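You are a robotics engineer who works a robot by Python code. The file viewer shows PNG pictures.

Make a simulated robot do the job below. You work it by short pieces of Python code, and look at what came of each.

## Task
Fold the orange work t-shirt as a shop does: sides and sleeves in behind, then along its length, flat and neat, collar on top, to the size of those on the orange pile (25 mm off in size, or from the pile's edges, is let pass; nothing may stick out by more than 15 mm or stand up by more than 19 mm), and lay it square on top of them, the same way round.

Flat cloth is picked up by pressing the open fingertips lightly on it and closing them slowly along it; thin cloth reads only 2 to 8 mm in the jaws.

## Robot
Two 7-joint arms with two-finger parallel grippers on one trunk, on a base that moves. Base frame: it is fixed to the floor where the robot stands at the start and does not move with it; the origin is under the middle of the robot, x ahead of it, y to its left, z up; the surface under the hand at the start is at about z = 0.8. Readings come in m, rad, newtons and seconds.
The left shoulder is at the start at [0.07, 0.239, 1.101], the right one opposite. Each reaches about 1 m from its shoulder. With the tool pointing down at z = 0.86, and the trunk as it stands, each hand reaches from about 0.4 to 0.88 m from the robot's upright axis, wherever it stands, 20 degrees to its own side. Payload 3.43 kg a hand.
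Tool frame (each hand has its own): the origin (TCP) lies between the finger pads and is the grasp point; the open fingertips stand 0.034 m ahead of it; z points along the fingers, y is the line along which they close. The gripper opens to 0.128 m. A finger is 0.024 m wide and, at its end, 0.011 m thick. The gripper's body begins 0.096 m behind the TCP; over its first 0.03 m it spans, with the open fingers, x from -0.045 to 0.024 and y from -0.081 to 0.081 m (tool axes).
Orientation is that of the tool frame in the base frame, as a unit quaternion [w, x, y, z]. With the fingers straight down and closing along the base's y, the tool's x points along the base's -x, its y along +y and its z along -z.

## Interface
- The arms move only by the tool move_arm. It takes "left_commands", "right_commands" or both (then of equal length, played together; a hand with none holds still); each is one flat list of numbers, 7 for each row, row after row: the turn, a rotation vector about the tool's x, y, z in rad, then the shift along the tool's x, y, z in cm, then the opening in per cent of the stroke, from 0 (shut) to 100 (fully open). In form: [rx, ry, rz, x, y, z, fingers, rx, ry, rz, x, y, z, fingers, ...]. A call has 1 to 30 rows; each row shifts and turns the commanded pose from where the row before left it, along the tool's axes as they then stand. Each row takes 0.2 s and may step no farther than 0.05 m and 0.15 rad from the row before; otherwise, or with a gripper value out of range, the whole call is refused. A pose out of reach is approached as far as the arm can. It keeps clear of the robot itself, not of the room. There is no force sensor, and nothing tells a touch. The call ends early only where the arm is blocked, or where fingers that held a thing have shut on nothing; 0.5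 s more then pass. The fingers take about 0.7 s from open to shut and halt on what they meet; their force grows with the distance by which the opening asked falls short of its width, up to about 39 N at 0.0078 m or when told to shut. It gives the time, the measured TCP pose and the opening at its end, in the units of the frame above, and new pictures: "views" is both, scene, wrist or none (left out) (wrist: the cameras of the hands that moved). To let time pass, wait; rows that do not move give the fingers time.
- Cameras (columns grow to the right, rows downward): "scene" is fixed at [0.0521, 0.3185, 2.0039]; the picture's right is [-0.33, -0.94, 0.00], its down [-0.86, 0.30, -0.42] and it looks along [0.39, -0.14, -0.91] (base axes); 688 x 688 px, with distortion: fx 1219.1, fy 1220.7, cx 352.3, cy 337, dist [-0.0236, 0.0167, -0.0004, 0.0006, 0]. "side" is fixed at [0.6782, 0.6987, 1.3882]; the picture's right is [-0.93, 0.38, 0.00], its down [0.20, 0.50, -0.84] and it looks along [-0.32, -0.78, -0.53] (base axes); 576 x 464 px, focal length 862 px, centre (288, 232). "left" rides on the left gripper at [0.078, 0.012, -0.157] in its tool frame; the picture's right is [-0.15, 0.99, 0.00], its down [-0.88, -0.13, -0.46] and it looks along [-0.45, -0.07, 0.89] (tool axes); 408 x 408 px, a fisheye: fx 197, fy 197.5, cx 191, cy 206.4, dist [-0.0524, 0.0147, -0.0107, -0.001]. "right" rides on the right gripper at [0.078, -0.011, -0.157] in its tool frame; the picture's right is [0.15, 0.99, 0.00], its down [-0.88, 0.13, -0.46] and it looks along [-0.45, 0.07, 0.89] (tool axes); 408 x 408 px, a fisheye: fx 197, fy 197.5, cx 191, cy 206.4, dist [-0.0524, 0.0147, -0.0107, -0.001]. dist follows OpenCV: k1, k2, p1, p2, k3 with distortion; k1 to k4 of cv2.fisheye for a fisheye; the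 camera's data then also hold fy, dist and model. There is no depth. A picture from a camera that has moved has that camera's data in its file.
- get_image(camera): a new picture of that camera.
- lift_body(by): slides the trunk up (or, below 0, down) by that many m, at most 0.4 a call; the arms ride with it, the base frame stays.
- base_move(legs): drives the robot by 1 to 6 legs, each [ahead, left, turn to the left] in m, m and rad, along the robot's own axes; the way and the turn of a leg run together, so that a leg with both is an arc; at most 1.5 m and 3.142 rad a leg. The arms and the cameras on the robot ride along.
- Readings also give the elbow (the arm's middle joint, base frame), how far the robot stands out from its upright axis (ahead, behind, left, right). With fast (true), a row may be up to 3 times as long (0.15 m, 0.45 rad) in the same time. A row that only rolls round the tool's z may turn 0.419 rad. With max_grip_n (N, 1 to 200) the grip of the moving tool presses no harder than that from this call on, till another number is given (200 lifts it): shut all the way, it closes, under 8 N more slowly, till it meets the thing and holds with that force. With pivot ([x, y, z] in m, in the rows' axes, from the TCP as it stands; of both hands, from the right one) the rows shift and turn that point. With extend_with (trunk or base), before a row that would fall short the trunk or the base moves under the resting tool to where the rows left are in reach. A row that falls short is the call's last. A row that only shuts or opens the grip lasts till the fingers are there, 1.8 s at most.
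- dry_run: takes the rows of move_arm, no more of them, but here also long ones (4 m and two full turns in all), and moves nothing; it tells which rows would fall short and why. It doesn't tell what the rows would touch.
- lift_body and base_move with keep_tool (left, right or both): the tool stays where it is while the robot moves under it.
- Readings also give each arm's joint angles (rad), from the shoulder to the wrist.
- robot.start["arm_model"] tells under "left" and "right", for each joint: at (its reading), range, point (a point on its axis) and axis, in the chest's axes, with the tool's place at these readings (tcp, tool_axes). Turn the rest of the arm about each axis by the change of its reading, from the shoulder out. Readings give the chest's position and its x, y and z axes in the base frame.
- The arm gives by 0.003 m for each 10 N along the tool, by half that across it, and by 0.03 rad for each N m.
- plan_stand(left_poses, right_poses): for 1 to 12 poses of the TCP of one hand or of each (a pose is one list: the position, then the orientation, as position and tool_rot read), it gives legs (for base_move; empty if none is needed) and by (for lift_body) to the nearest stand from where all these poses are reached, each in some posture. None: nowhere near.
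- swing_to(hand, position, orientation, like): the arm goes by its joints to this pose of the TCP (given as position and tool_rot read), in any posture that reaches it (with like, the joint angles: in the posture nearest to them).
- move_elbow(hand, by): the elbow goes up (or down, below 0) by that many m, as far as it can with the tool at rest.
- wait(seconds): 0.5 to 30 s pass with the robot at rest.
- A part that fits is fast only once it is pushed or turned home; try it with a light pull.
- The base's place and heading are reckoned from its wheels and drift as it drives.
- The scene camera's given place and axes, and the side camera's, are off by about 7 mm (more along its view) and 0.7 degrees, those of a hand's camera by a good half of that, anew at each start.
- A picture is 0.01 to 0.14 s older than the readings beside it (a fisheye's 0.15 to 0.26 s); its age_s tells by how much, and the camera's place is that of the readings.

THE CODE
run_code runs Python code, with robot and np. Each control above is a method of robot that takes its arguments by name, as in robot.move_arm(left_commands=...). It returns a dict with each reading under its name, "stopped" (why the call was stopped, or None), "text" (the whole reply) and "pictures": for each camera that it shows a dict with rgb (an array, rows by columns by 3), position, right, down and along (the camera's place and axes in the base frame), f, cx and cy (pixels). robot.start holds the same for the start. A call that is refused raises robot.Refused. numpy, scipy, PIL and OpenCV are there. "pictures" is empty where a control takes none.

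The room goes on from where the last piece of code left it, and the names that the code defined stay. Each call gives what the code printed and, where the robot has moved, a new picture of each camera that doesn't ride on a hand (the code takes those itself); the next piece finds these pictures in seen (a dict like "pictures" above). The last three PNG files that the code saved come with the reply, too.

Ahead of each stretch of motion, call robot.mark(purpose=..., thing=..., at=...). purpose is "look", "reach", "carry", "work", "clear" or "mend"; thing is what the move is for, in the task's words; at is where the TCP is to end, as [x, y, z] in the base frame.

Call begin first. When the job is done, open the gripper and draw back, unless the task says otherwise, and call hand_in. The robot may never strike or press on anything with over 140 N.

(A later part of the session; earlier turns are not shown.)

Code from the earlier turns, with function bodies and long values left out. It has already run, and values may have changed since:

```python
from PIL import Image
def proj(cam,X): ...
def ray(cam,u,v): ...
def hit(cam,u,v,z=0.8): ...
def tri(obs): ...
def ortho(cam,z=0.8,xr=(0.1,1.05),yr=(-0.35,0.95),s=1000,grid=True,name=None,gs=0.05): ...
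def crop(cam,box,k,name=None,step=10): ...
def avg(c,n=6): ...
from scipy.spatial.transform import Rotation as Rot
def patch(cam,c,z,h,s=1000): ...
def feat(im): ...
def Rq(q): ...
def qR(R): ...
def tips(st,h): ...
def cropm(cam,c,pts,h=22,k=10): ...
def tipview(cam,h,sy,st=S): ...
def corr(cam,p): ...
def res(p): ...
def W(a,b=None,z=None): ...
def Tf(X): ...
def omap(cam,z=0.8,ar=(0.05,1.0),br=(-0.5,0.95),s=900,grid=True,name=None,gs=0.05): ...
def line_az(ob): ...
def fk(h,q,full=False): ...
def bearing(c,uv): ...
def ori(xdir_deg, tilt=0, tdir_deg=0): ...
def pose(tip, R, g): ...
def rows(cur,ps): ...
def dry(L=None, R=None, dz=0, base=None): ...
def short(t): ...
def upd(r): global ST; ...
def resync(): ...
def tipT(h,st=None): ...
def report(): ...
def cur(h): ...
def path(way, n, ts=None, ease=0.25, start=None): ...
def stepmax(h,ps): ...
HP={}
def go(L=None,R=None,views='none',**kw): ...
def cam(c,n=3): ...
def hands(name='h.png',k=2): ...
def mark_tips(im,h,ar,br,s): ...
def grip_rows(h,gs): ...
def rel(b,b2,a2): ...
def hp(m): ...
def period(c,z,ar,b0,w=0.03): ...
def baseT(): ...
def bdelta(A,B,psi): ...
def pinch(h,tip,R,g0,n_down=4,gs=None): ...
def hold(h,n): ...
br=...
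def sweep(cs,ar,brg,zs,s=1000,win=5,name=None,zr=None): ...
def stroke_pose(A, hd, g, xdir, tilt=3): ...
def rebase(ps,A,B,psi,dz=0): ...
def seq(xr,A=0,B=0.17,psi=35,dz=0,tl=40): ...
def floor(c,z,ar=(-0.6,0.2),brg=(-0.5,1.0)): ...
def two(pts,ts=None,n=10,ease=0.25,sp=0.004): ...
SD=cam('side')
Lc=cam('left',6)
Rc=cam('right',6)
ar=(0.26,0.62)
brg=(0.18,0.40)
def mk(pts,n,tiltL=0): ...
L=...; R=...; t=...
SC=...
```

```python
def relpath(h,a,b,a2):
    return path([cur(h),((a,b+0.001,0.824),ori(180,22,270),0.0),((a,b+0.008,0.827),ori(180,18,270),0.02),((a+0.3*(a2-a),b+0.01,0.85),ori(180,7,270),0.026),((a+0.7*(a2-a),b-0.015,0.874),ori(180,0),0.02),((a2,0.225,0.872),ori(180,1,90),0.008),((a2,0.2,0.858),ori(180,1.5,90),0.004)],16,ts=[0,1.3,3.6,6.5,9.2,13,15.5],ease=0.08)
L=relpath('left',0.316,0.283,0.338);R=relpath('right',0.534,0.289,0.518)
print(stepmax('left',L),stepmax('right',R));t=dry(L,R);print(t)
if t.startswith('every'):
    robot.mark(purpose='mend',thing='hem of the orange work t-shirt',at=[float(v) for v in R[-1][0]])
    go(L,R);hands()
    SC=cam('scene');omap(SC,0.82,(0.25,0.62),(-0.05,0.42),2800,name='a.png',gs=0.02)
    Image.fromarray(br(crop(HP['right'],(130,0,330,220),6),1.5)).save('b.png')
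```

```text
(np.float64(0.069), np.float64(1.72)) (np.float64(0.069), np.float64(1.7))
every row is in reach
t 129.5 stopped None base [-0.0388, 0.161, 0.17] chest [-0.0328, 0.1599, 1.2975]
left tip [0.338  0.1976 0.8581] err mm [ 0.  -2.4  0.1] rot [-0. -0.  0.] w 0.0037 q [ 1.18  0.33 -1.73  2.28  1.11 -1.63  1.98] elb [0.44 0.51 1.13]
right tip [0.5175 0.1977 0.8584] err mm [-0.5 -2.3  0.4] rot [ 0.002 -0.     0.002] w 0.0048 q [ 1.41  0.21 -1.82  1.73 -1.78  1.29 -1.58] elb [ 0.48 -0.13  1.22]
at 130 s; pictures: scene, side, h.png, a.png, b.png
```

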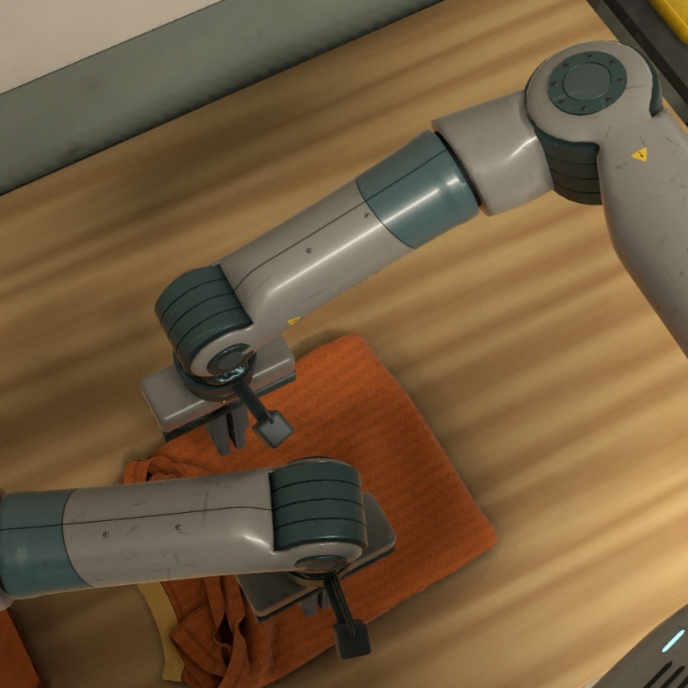

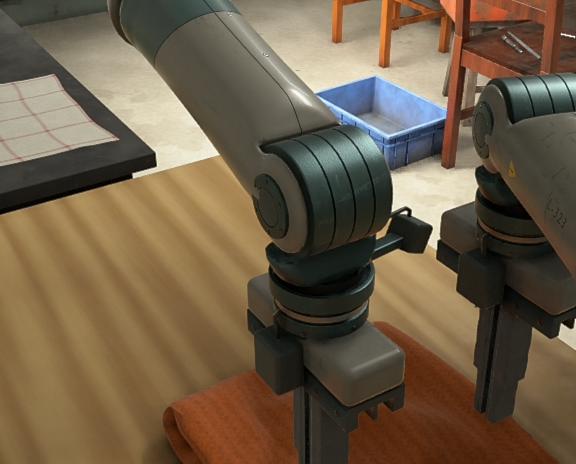

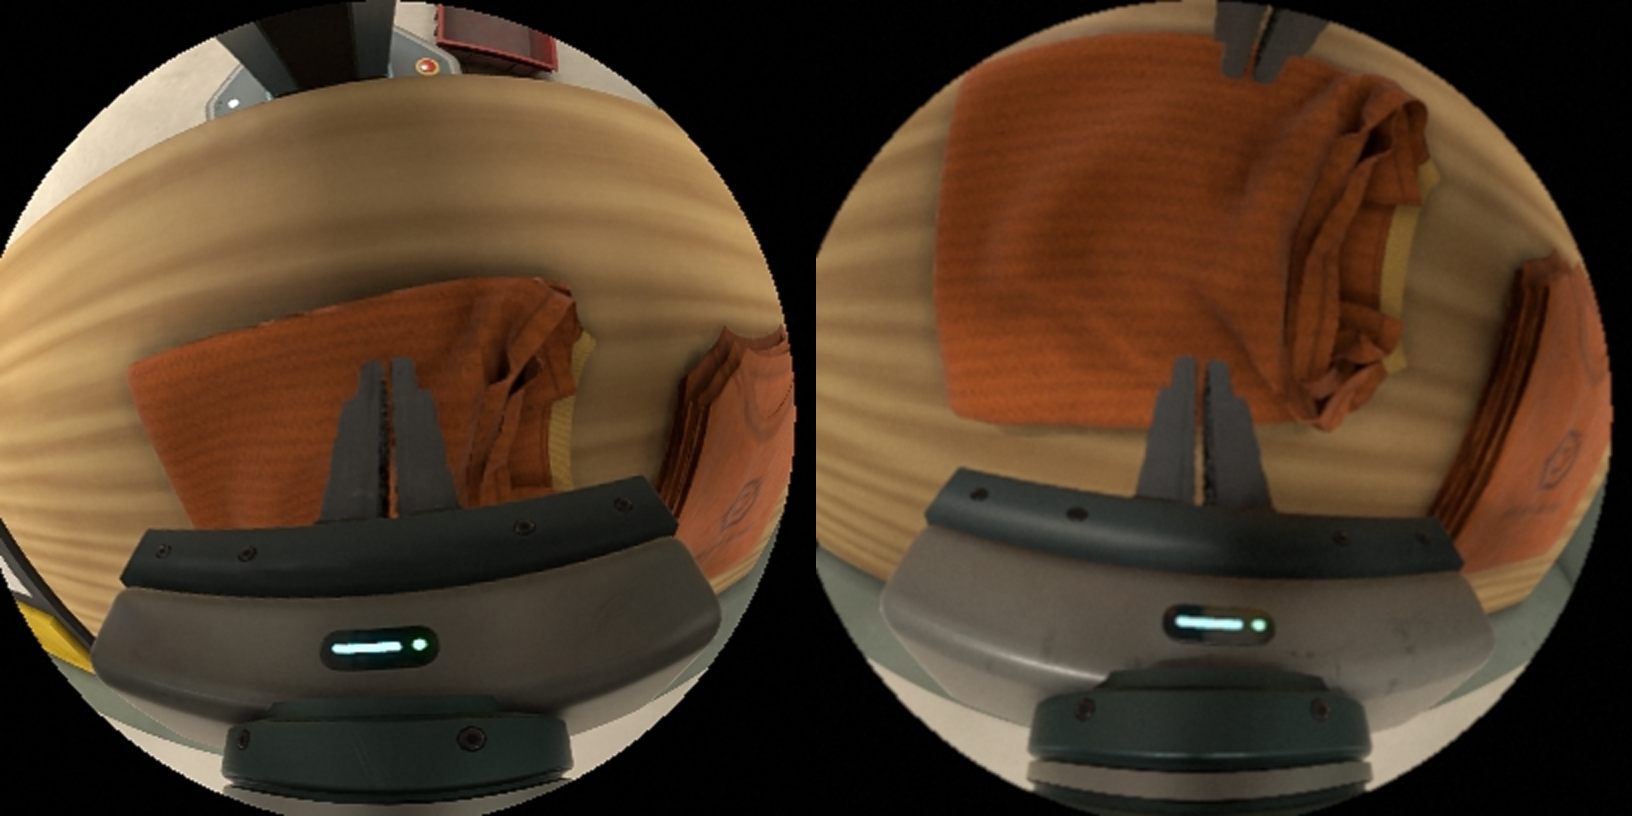

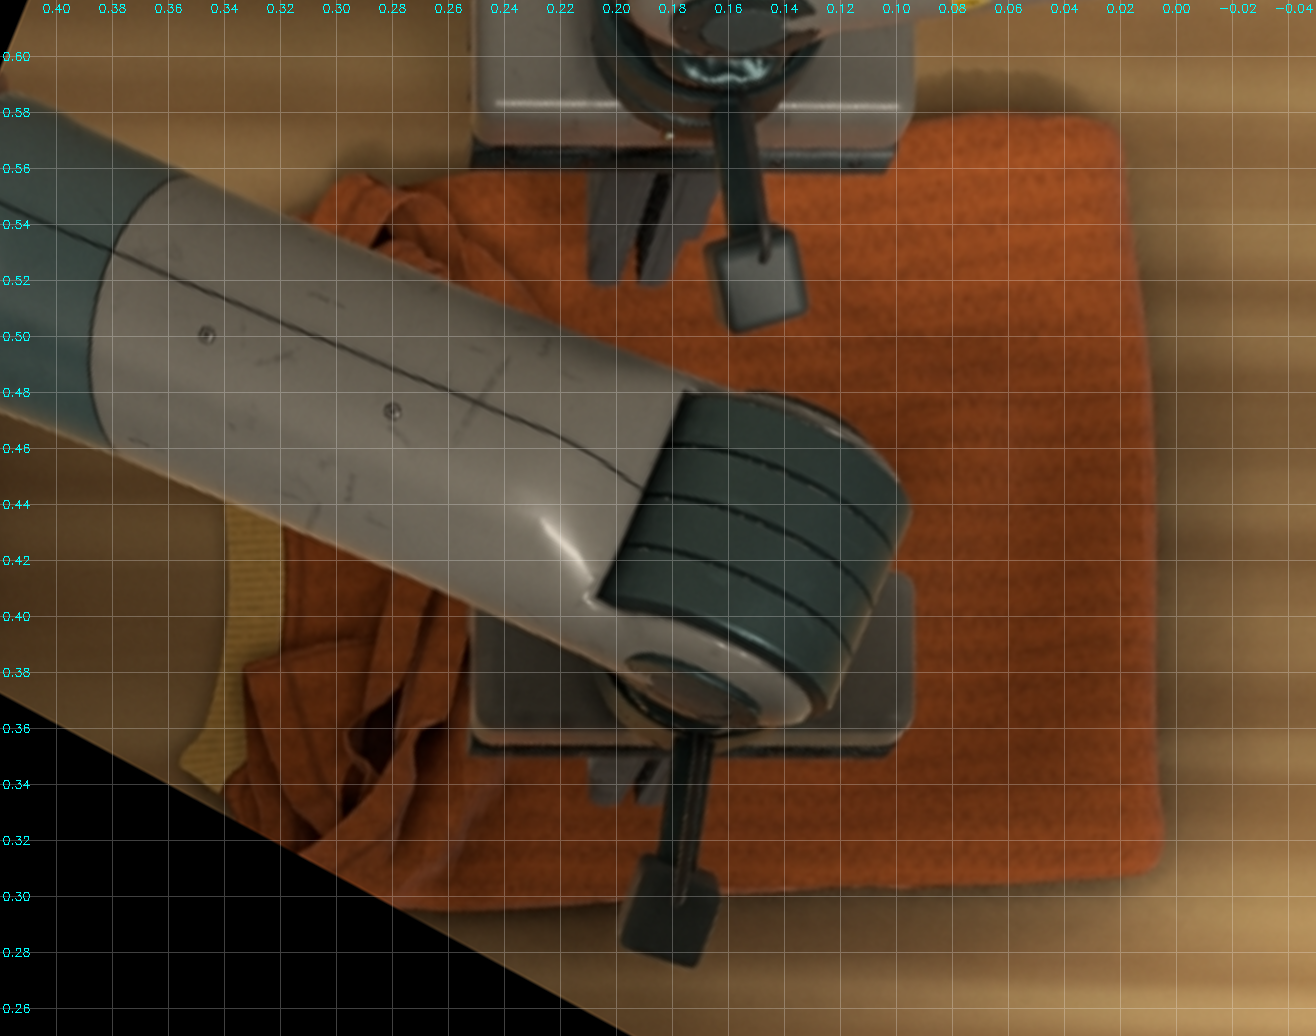

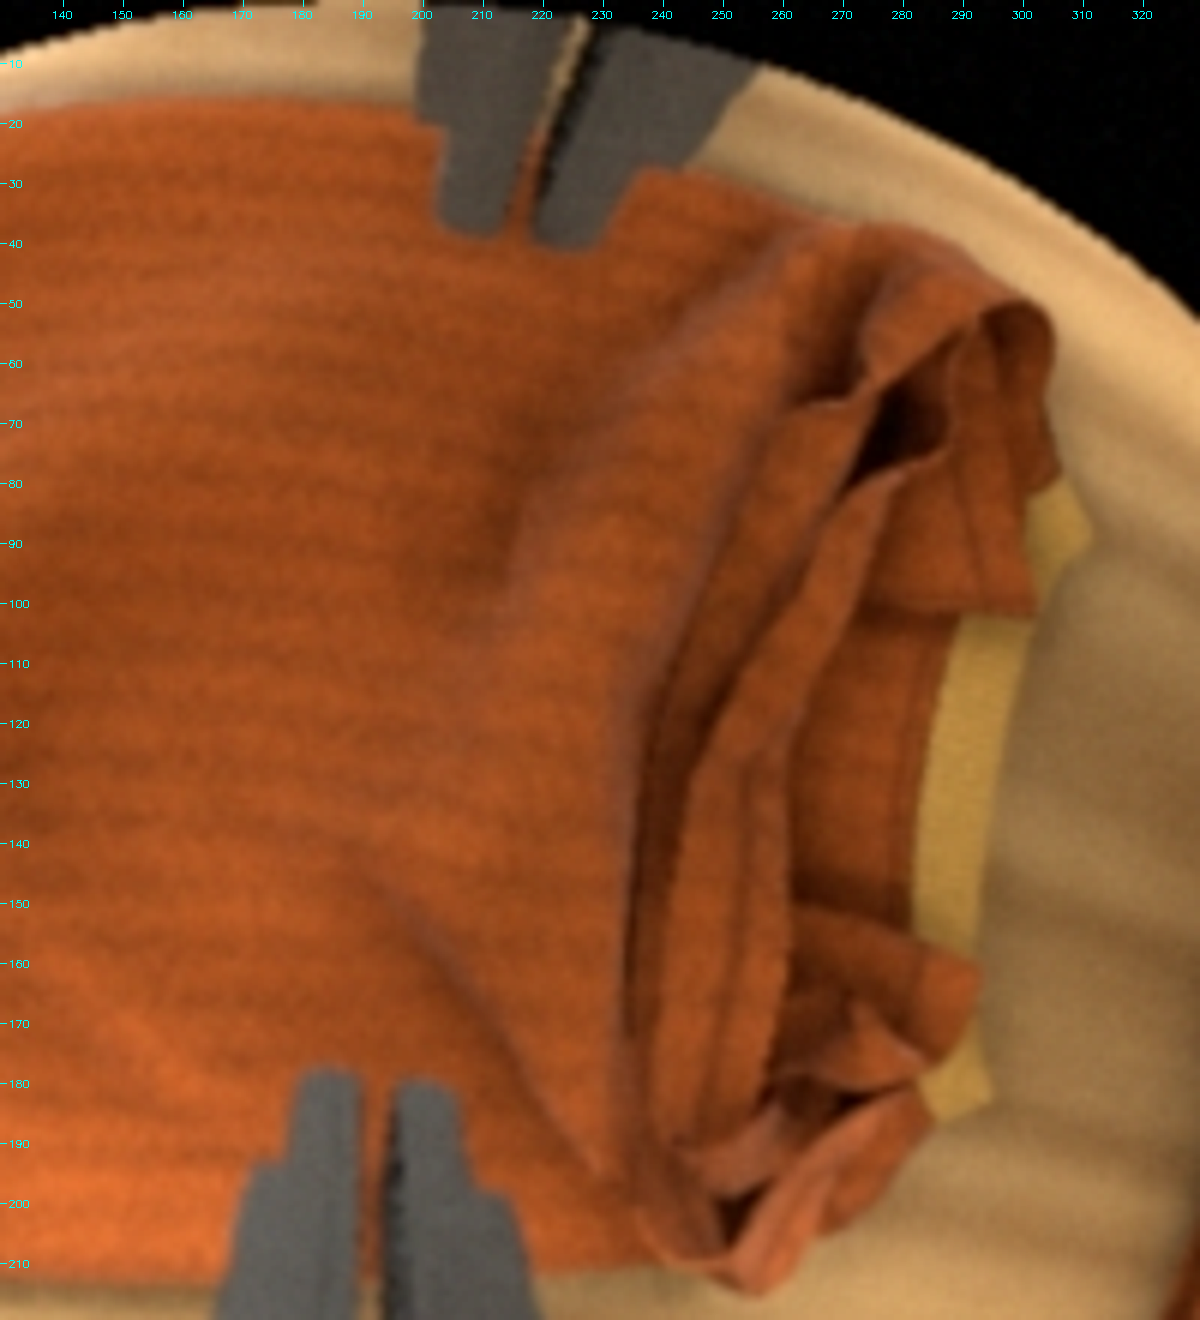

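```python
import inspect
report()
hands()
```

```text
t 129.5 stopped None base [-0.0388, 0.161, 0.17] chest [-0.0328, 0.1599, 1.2975]
left tip [0.338  0.1976 0.8581] err mm [ 0.  -2.4  0.1] rot [-0. -0.  0.] w 0.0037 q [ 1.18  0.33 -1.73  2.28  1.11 -1.63  1.98] elb [0.44 0.51 1.13]
right tip [0.5175 0.1977 0.8584] err mm [-0.5 -2.3  0.4] rot [ 0.002 -0.     0.002] w 0.0048 q [ 1.41  0.21 -1.82  1.73 -1.78  1.29 -1.58] elb [ 0.48 -0.13  1.22]
at 130 s; pictures: h.png
```

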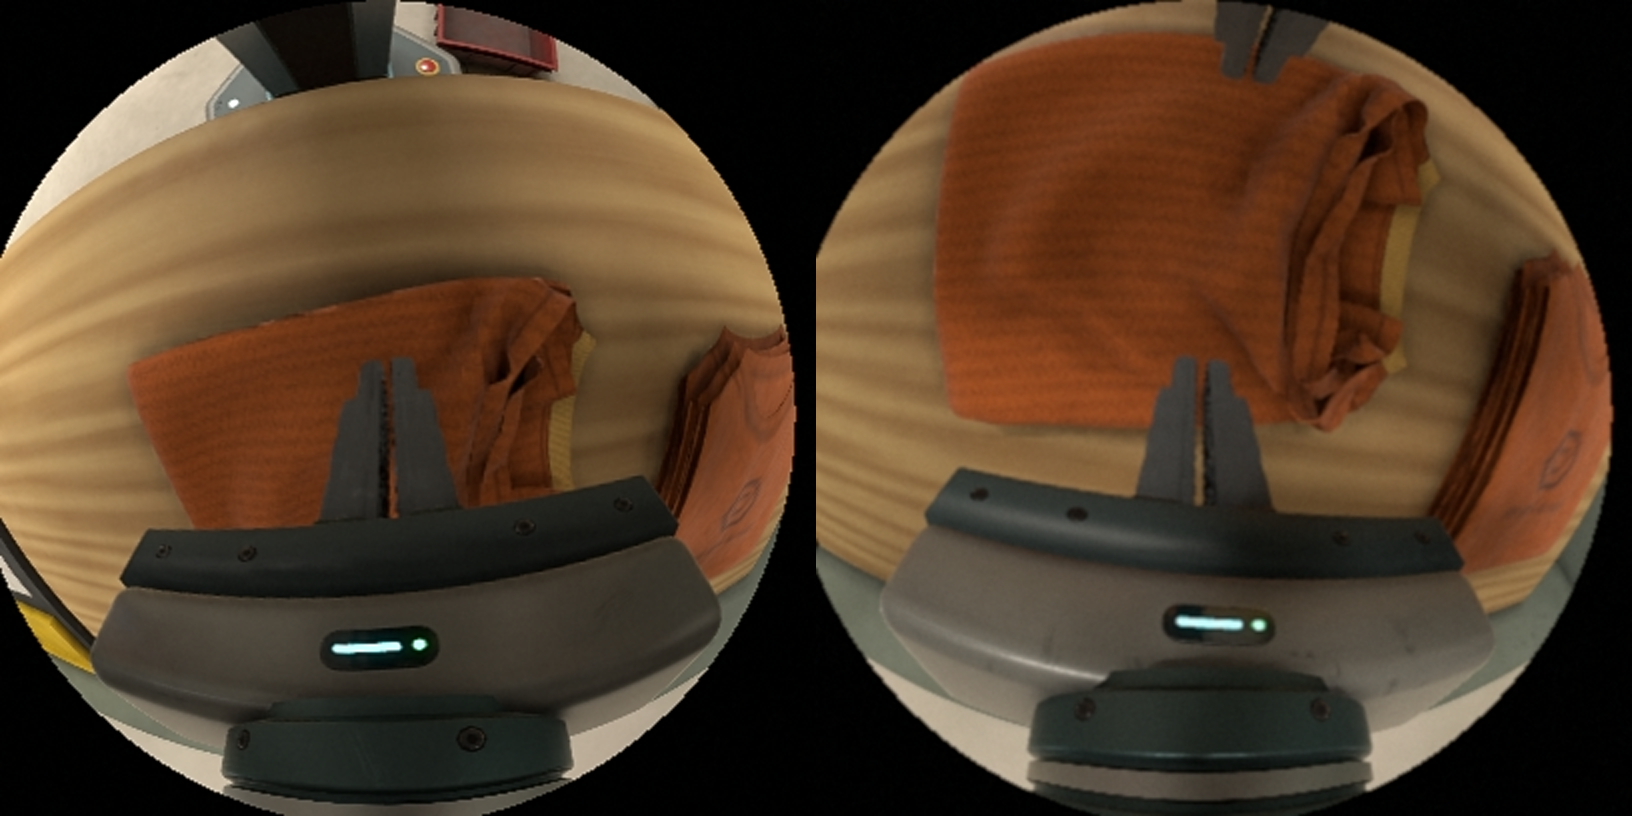

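```python
sc=cam('scene');sd=cam('side')
from PIL import Image
Image.fromarray(br(sc['rgb'],1.3)).resize((1376,1376),Image.LANCZOS).save('sc.png')
Image.fromarray(br(sd['rgb'],1.3)).resize((1728,1392),Image.LANCZOS).save('sd.png')
crop(HP['right'],(200,20,340,230),7,'cr.png')
```

```text
at 130 s; pictures: sc.png, sd.png, cr.png
```

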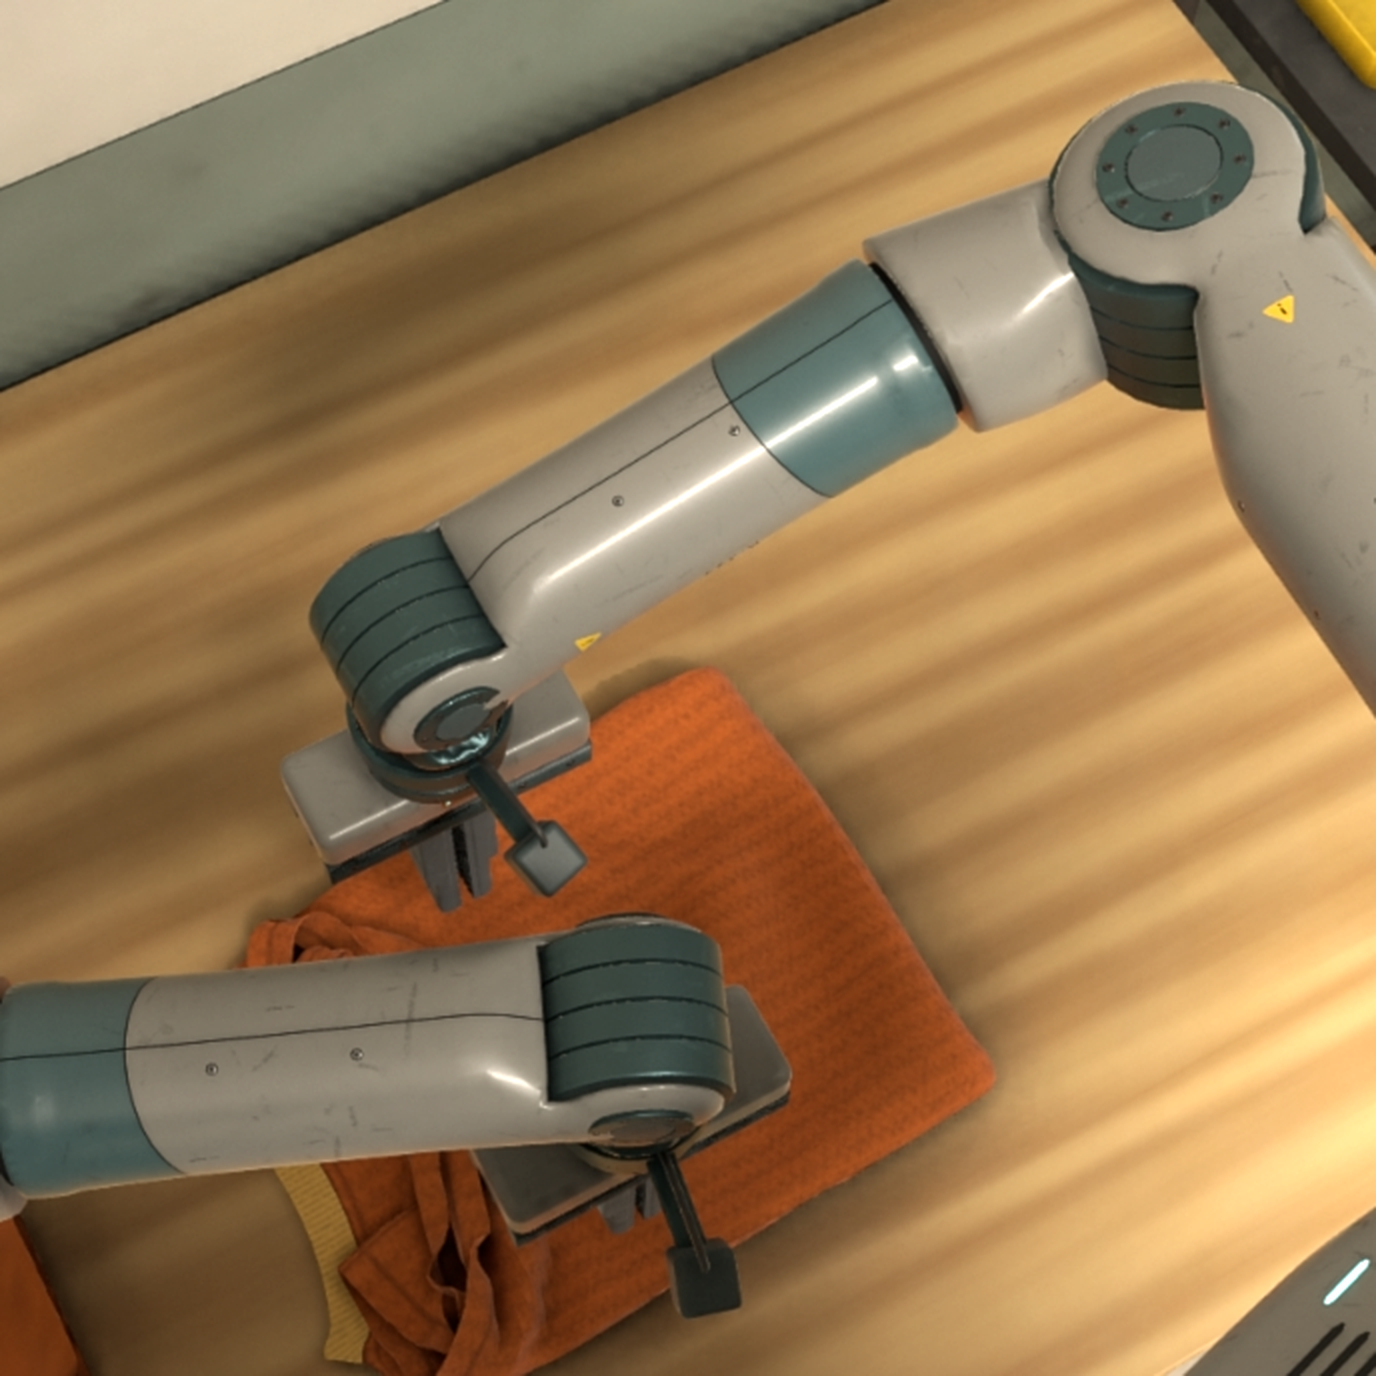

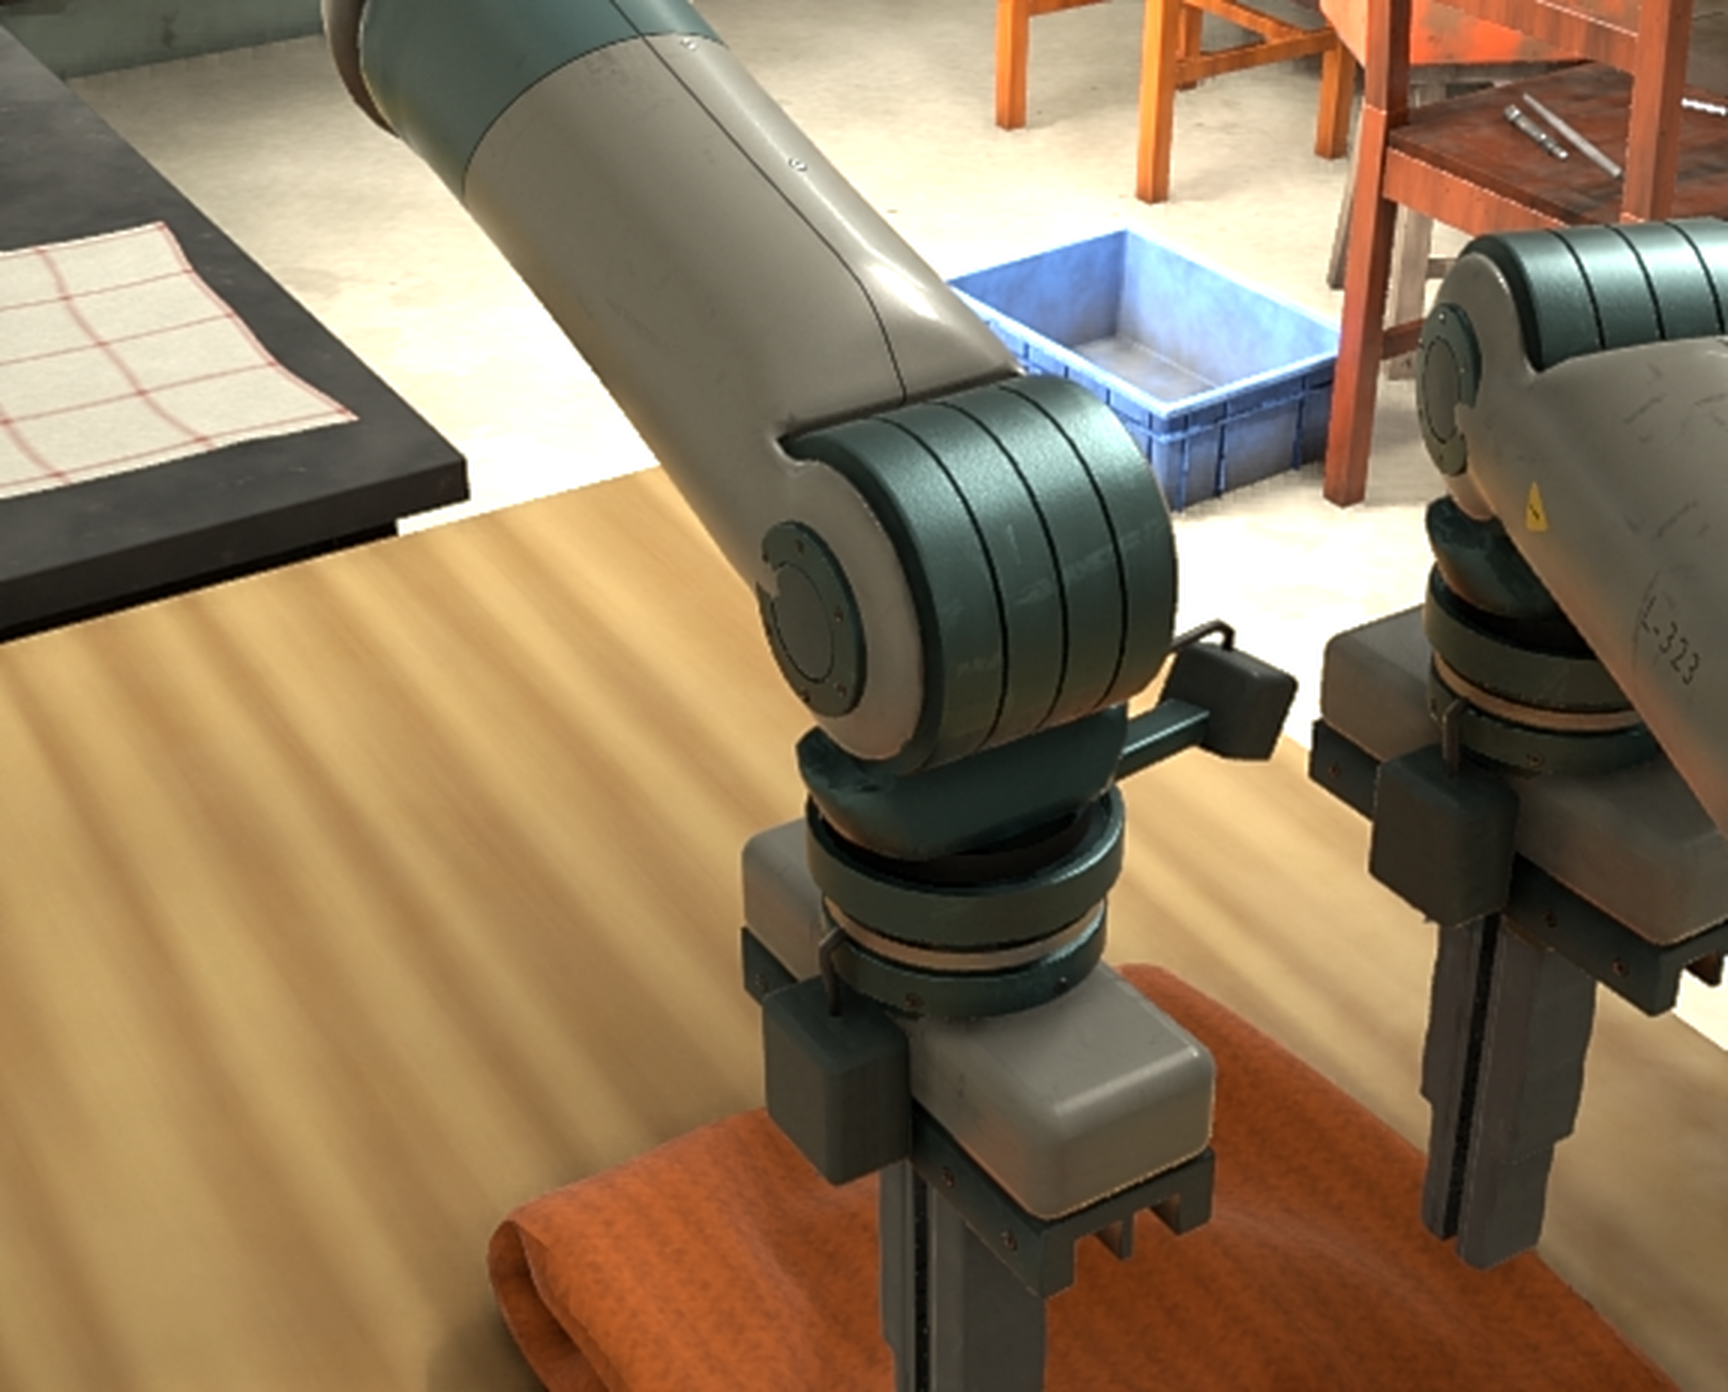

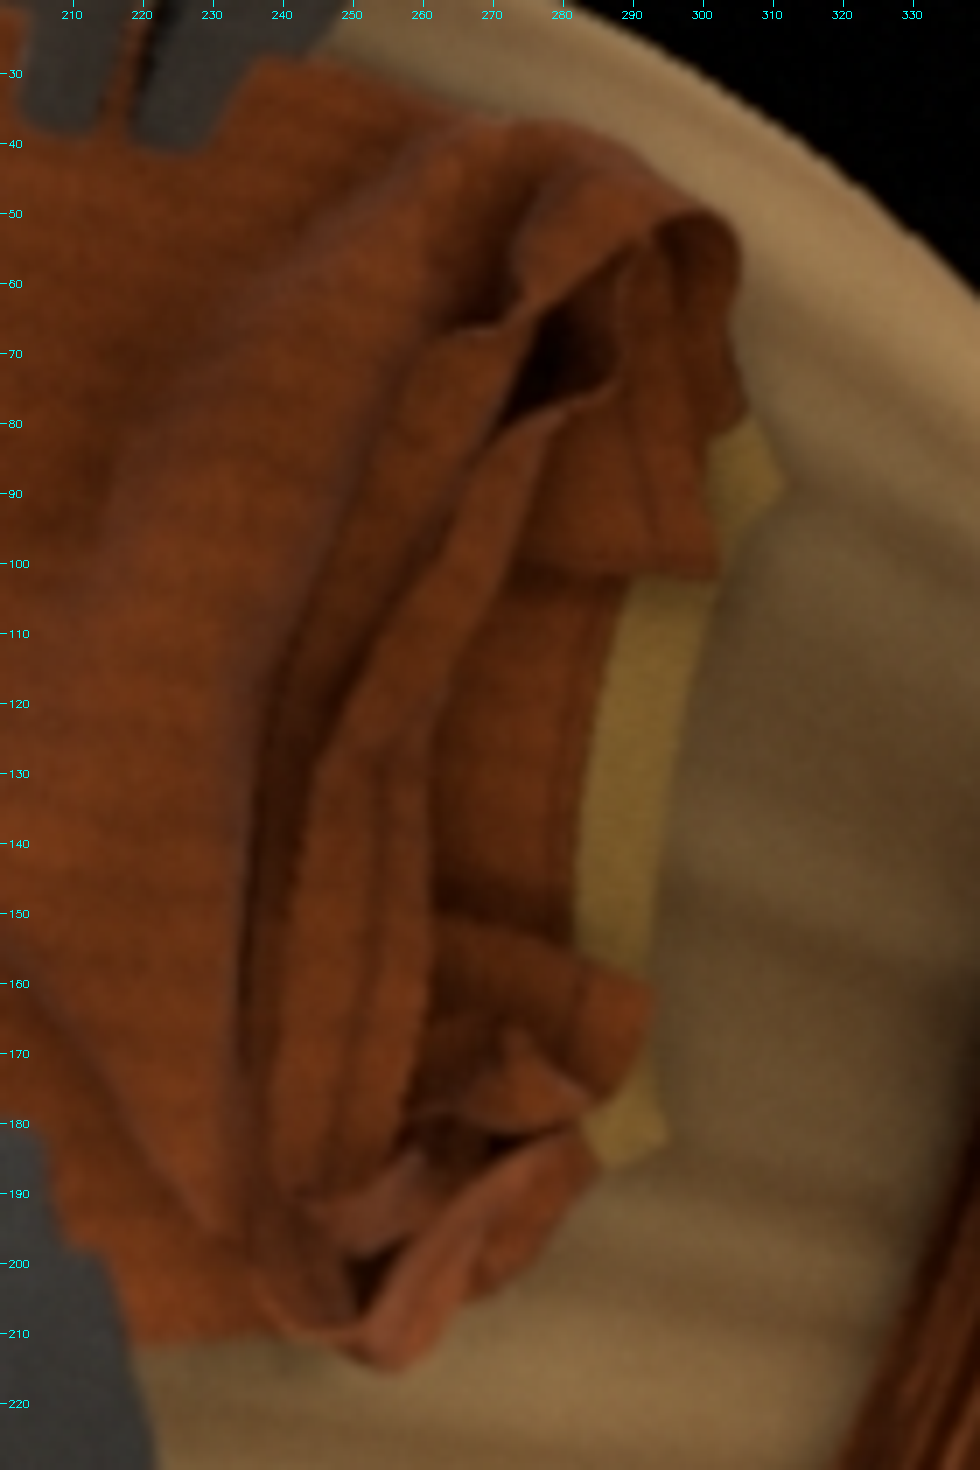

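```python
Z,Q=sweep([HP['left'],HP['right'],sc],(0.26,0.62),(-0.03,0.39),np.arange(0.8,0.866,0.002),name='sw.png')
a=omap(HP['right'],0.825,(0.26,0.62),(-0.03,0.39),2200,gs=0.05);b=omap(HP['left'],0.825,(0.26,0.62),(-0.03,0.39),2200,gs=0.05)
Image.fromarray(br(np.hstack([a,b]),1.6)).save('om.png')
```

```text
at 130 s; pictures: sw.png, om.png
```

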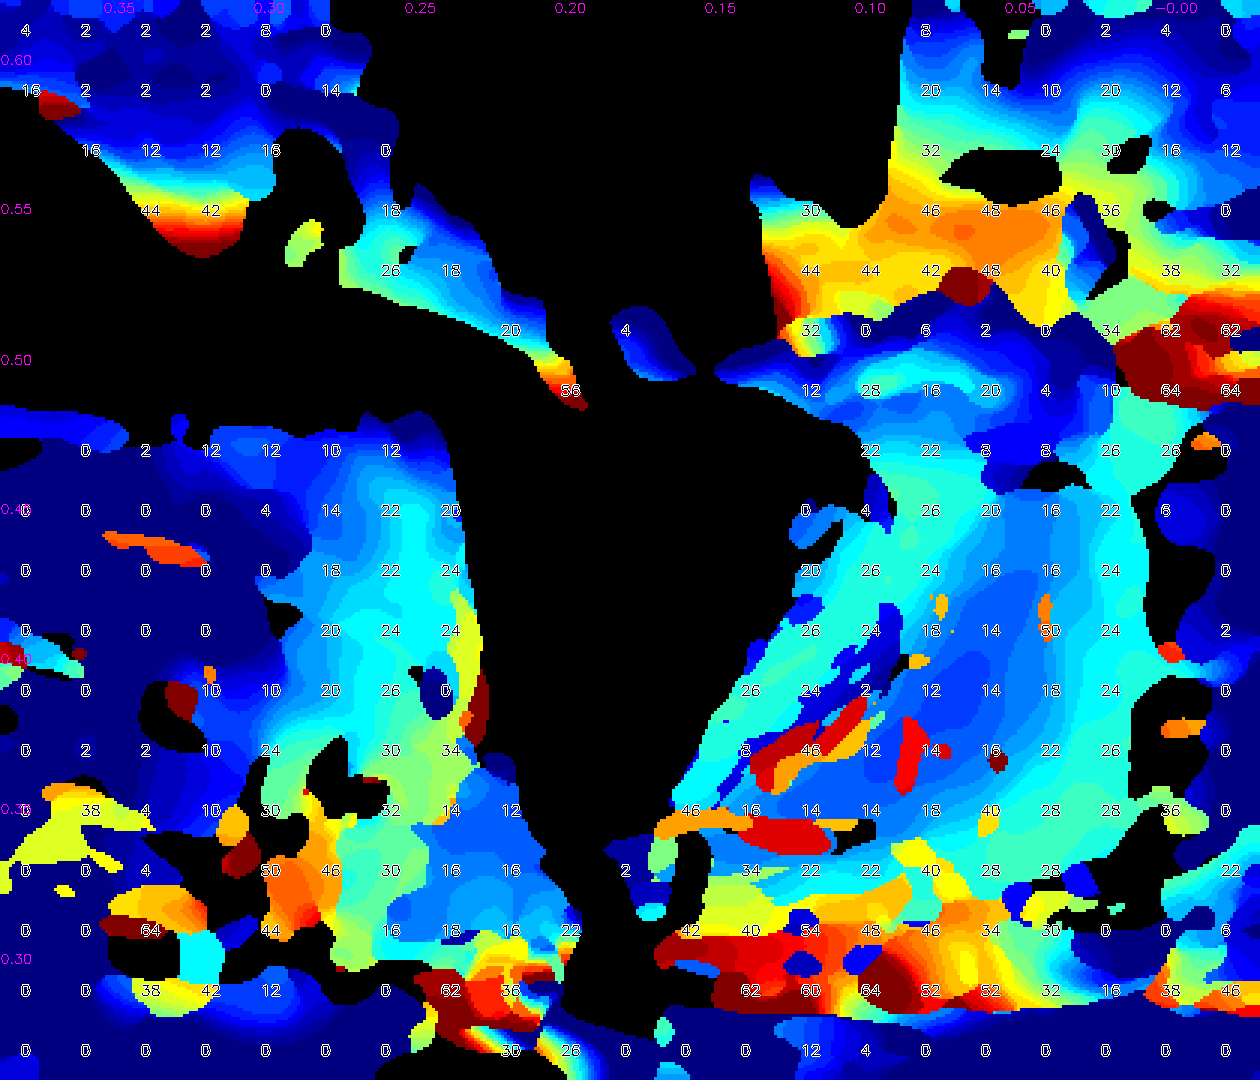

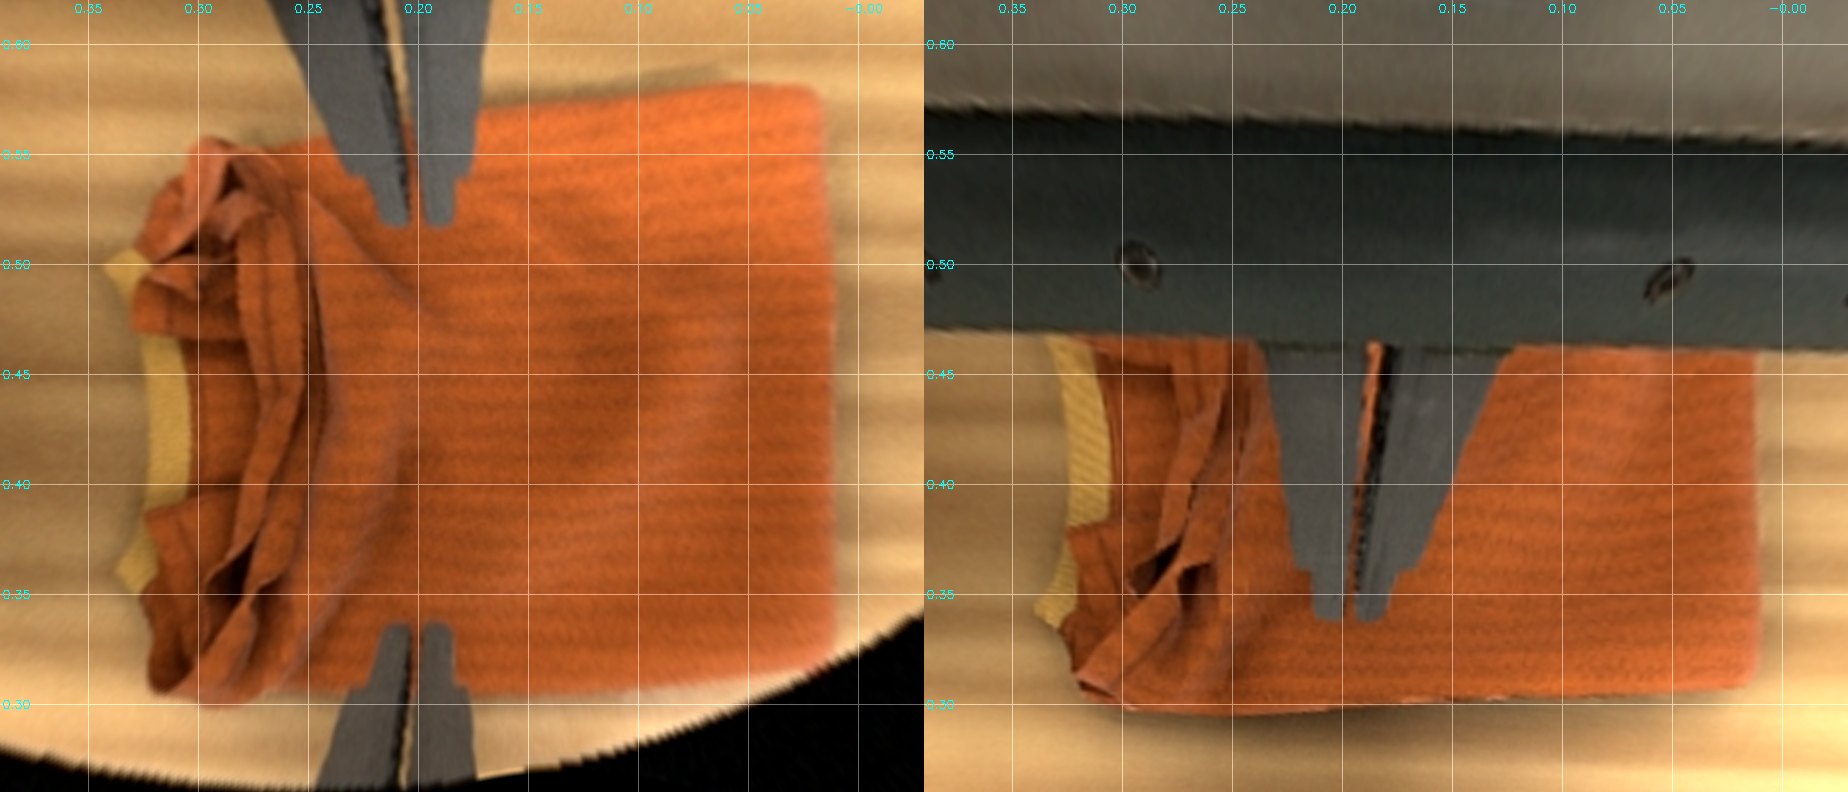

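```python
AL=np.array([0.338,0.192,0.8085]);AR=np.array([0.518,0.192,0.8100])
def strokeseq(h,A,hd,xdir,tilt,g0=0.014,g1=0.126,n_down=5,step=0.008):
    ps=path([cur(h),stroke_pose(A,hd,g0,xdir,tilt)],n_down,ease=0.5)
    for g in np.arange(g0+step,g1+1e-6,step): ps.append(pose(*stroke_pose(A,hd,g,xdir,tilt)))
    return ps
L=strokeseq('left',AL,90,180,2);R=strokeseq('right',AR,90,180,2)
print(short(dry(L,R)))
robot.mark(purpose='mend',thing='orange work t-shirt hem',at=[float(x) for x in L[-1][0]])
r=go(L,R)
hands()
```

```text
every row is in reach
t 133.9 stopped None base [-0.0388, 0.161, 0.17] chest [-0.0334, 0.1601, 1.2968]
left tip [0.3378 0.2571 0.8118] err mm [-0.2 -2.9  0.9] rot [-0.013  0.     0.002] w 0.1262 q [ 1.13  0.49 -1.82  2.3   0.98 -1.53  1.88] elb [0.41 0.58 1.12]
right tip [0.5176 0.257  0.8131] err mm [-0.5 -3.   0.7] rot [-0.013 -0.004  0.004] w 0.1258 q [ 1.33  0.06 -1.84  1.54 -1.82  1.26 -1.59] elb [ 0.47 -0.07  1.19]
at 134 s; pictures: scene, side, h.png
```

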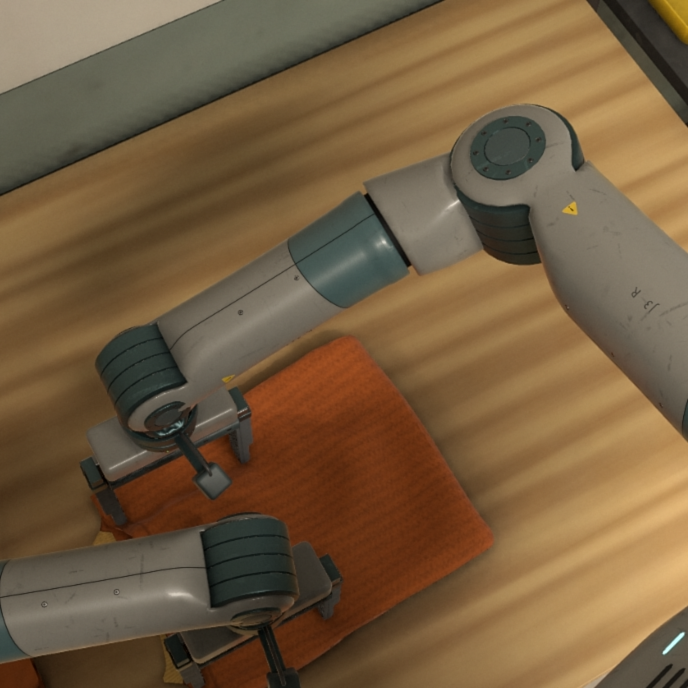

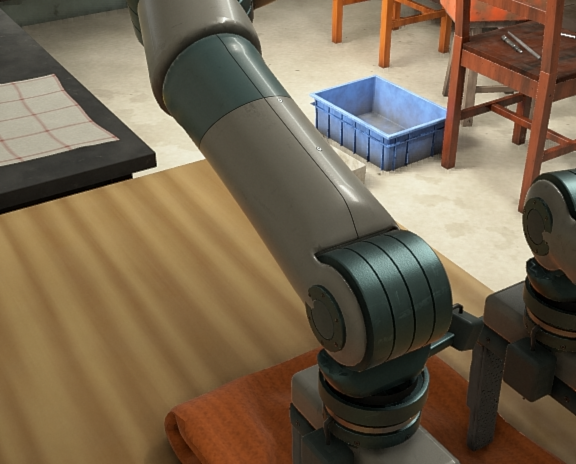

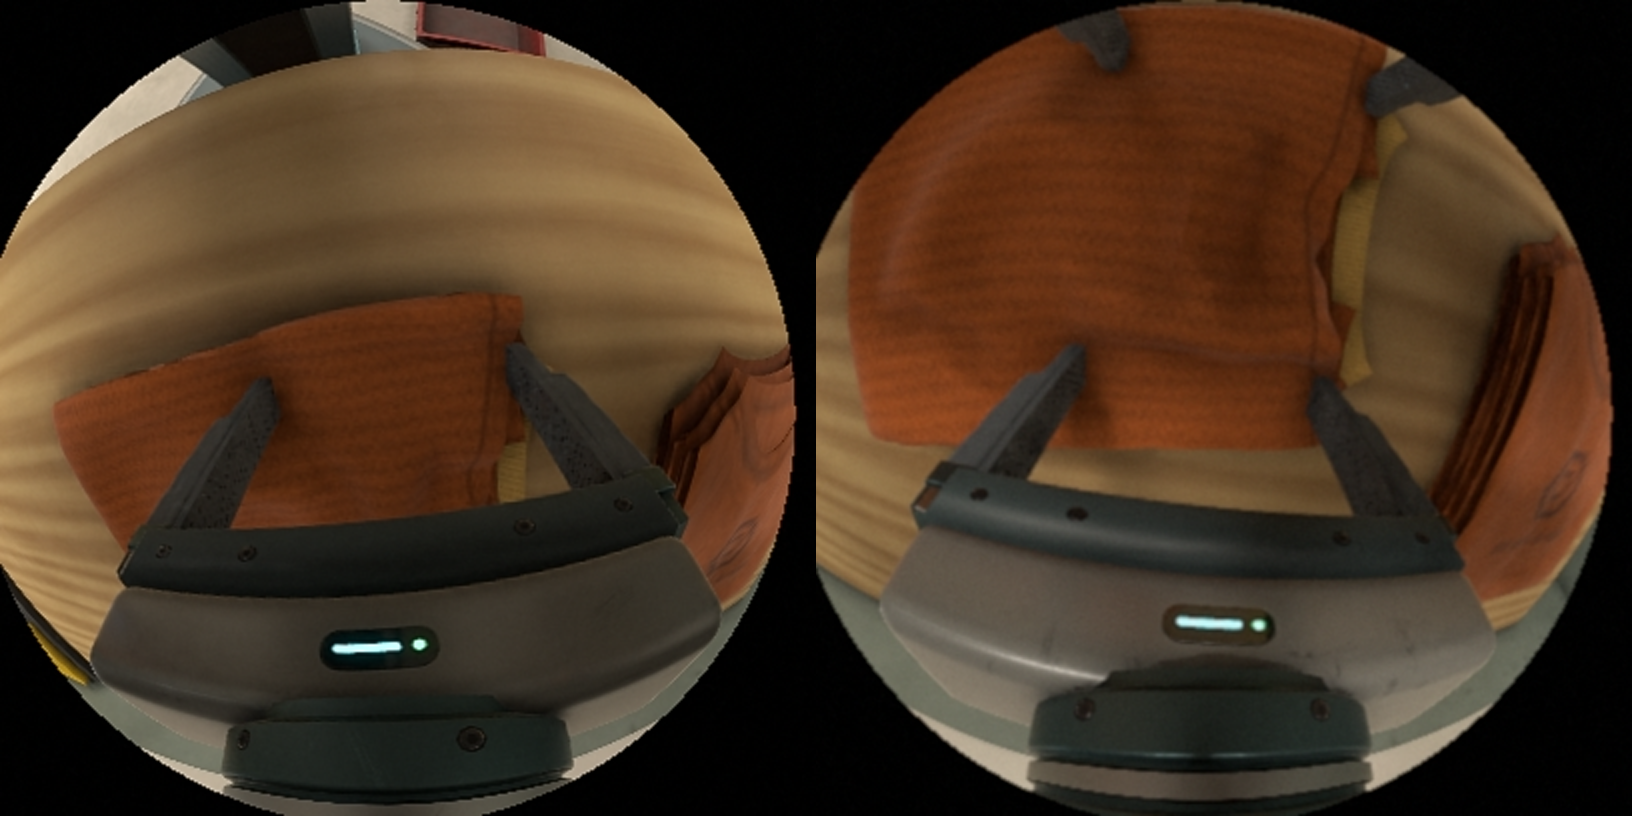

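```python
sc=cam('scene');H5=dict(HP)
a=omap(HP['right'],0.812,(0.26,0.62),(-0.03,0.39),2200,gs=0.05);b=omap(HP['left'],0.812,(0.26,0.62),(-0.03,0.39),2200,gs=0.05)
Image.fromarray(br(np.hstack([a,b]),1.6)).save('om.png')
c=dict(HP['right']);c['rgb']=br(c['rgb'],1.7)
crop(c,(220,10,320,240),6,'cr.png')
Image.fromarray(br(omap(sc,0.812,(0.24,0.62),(-0.03,0.42),2600,gs=0.05),1.4)).save('sc.png')
```

```text
at 134 s; pictures: om.png, cr.png, sc.png
```

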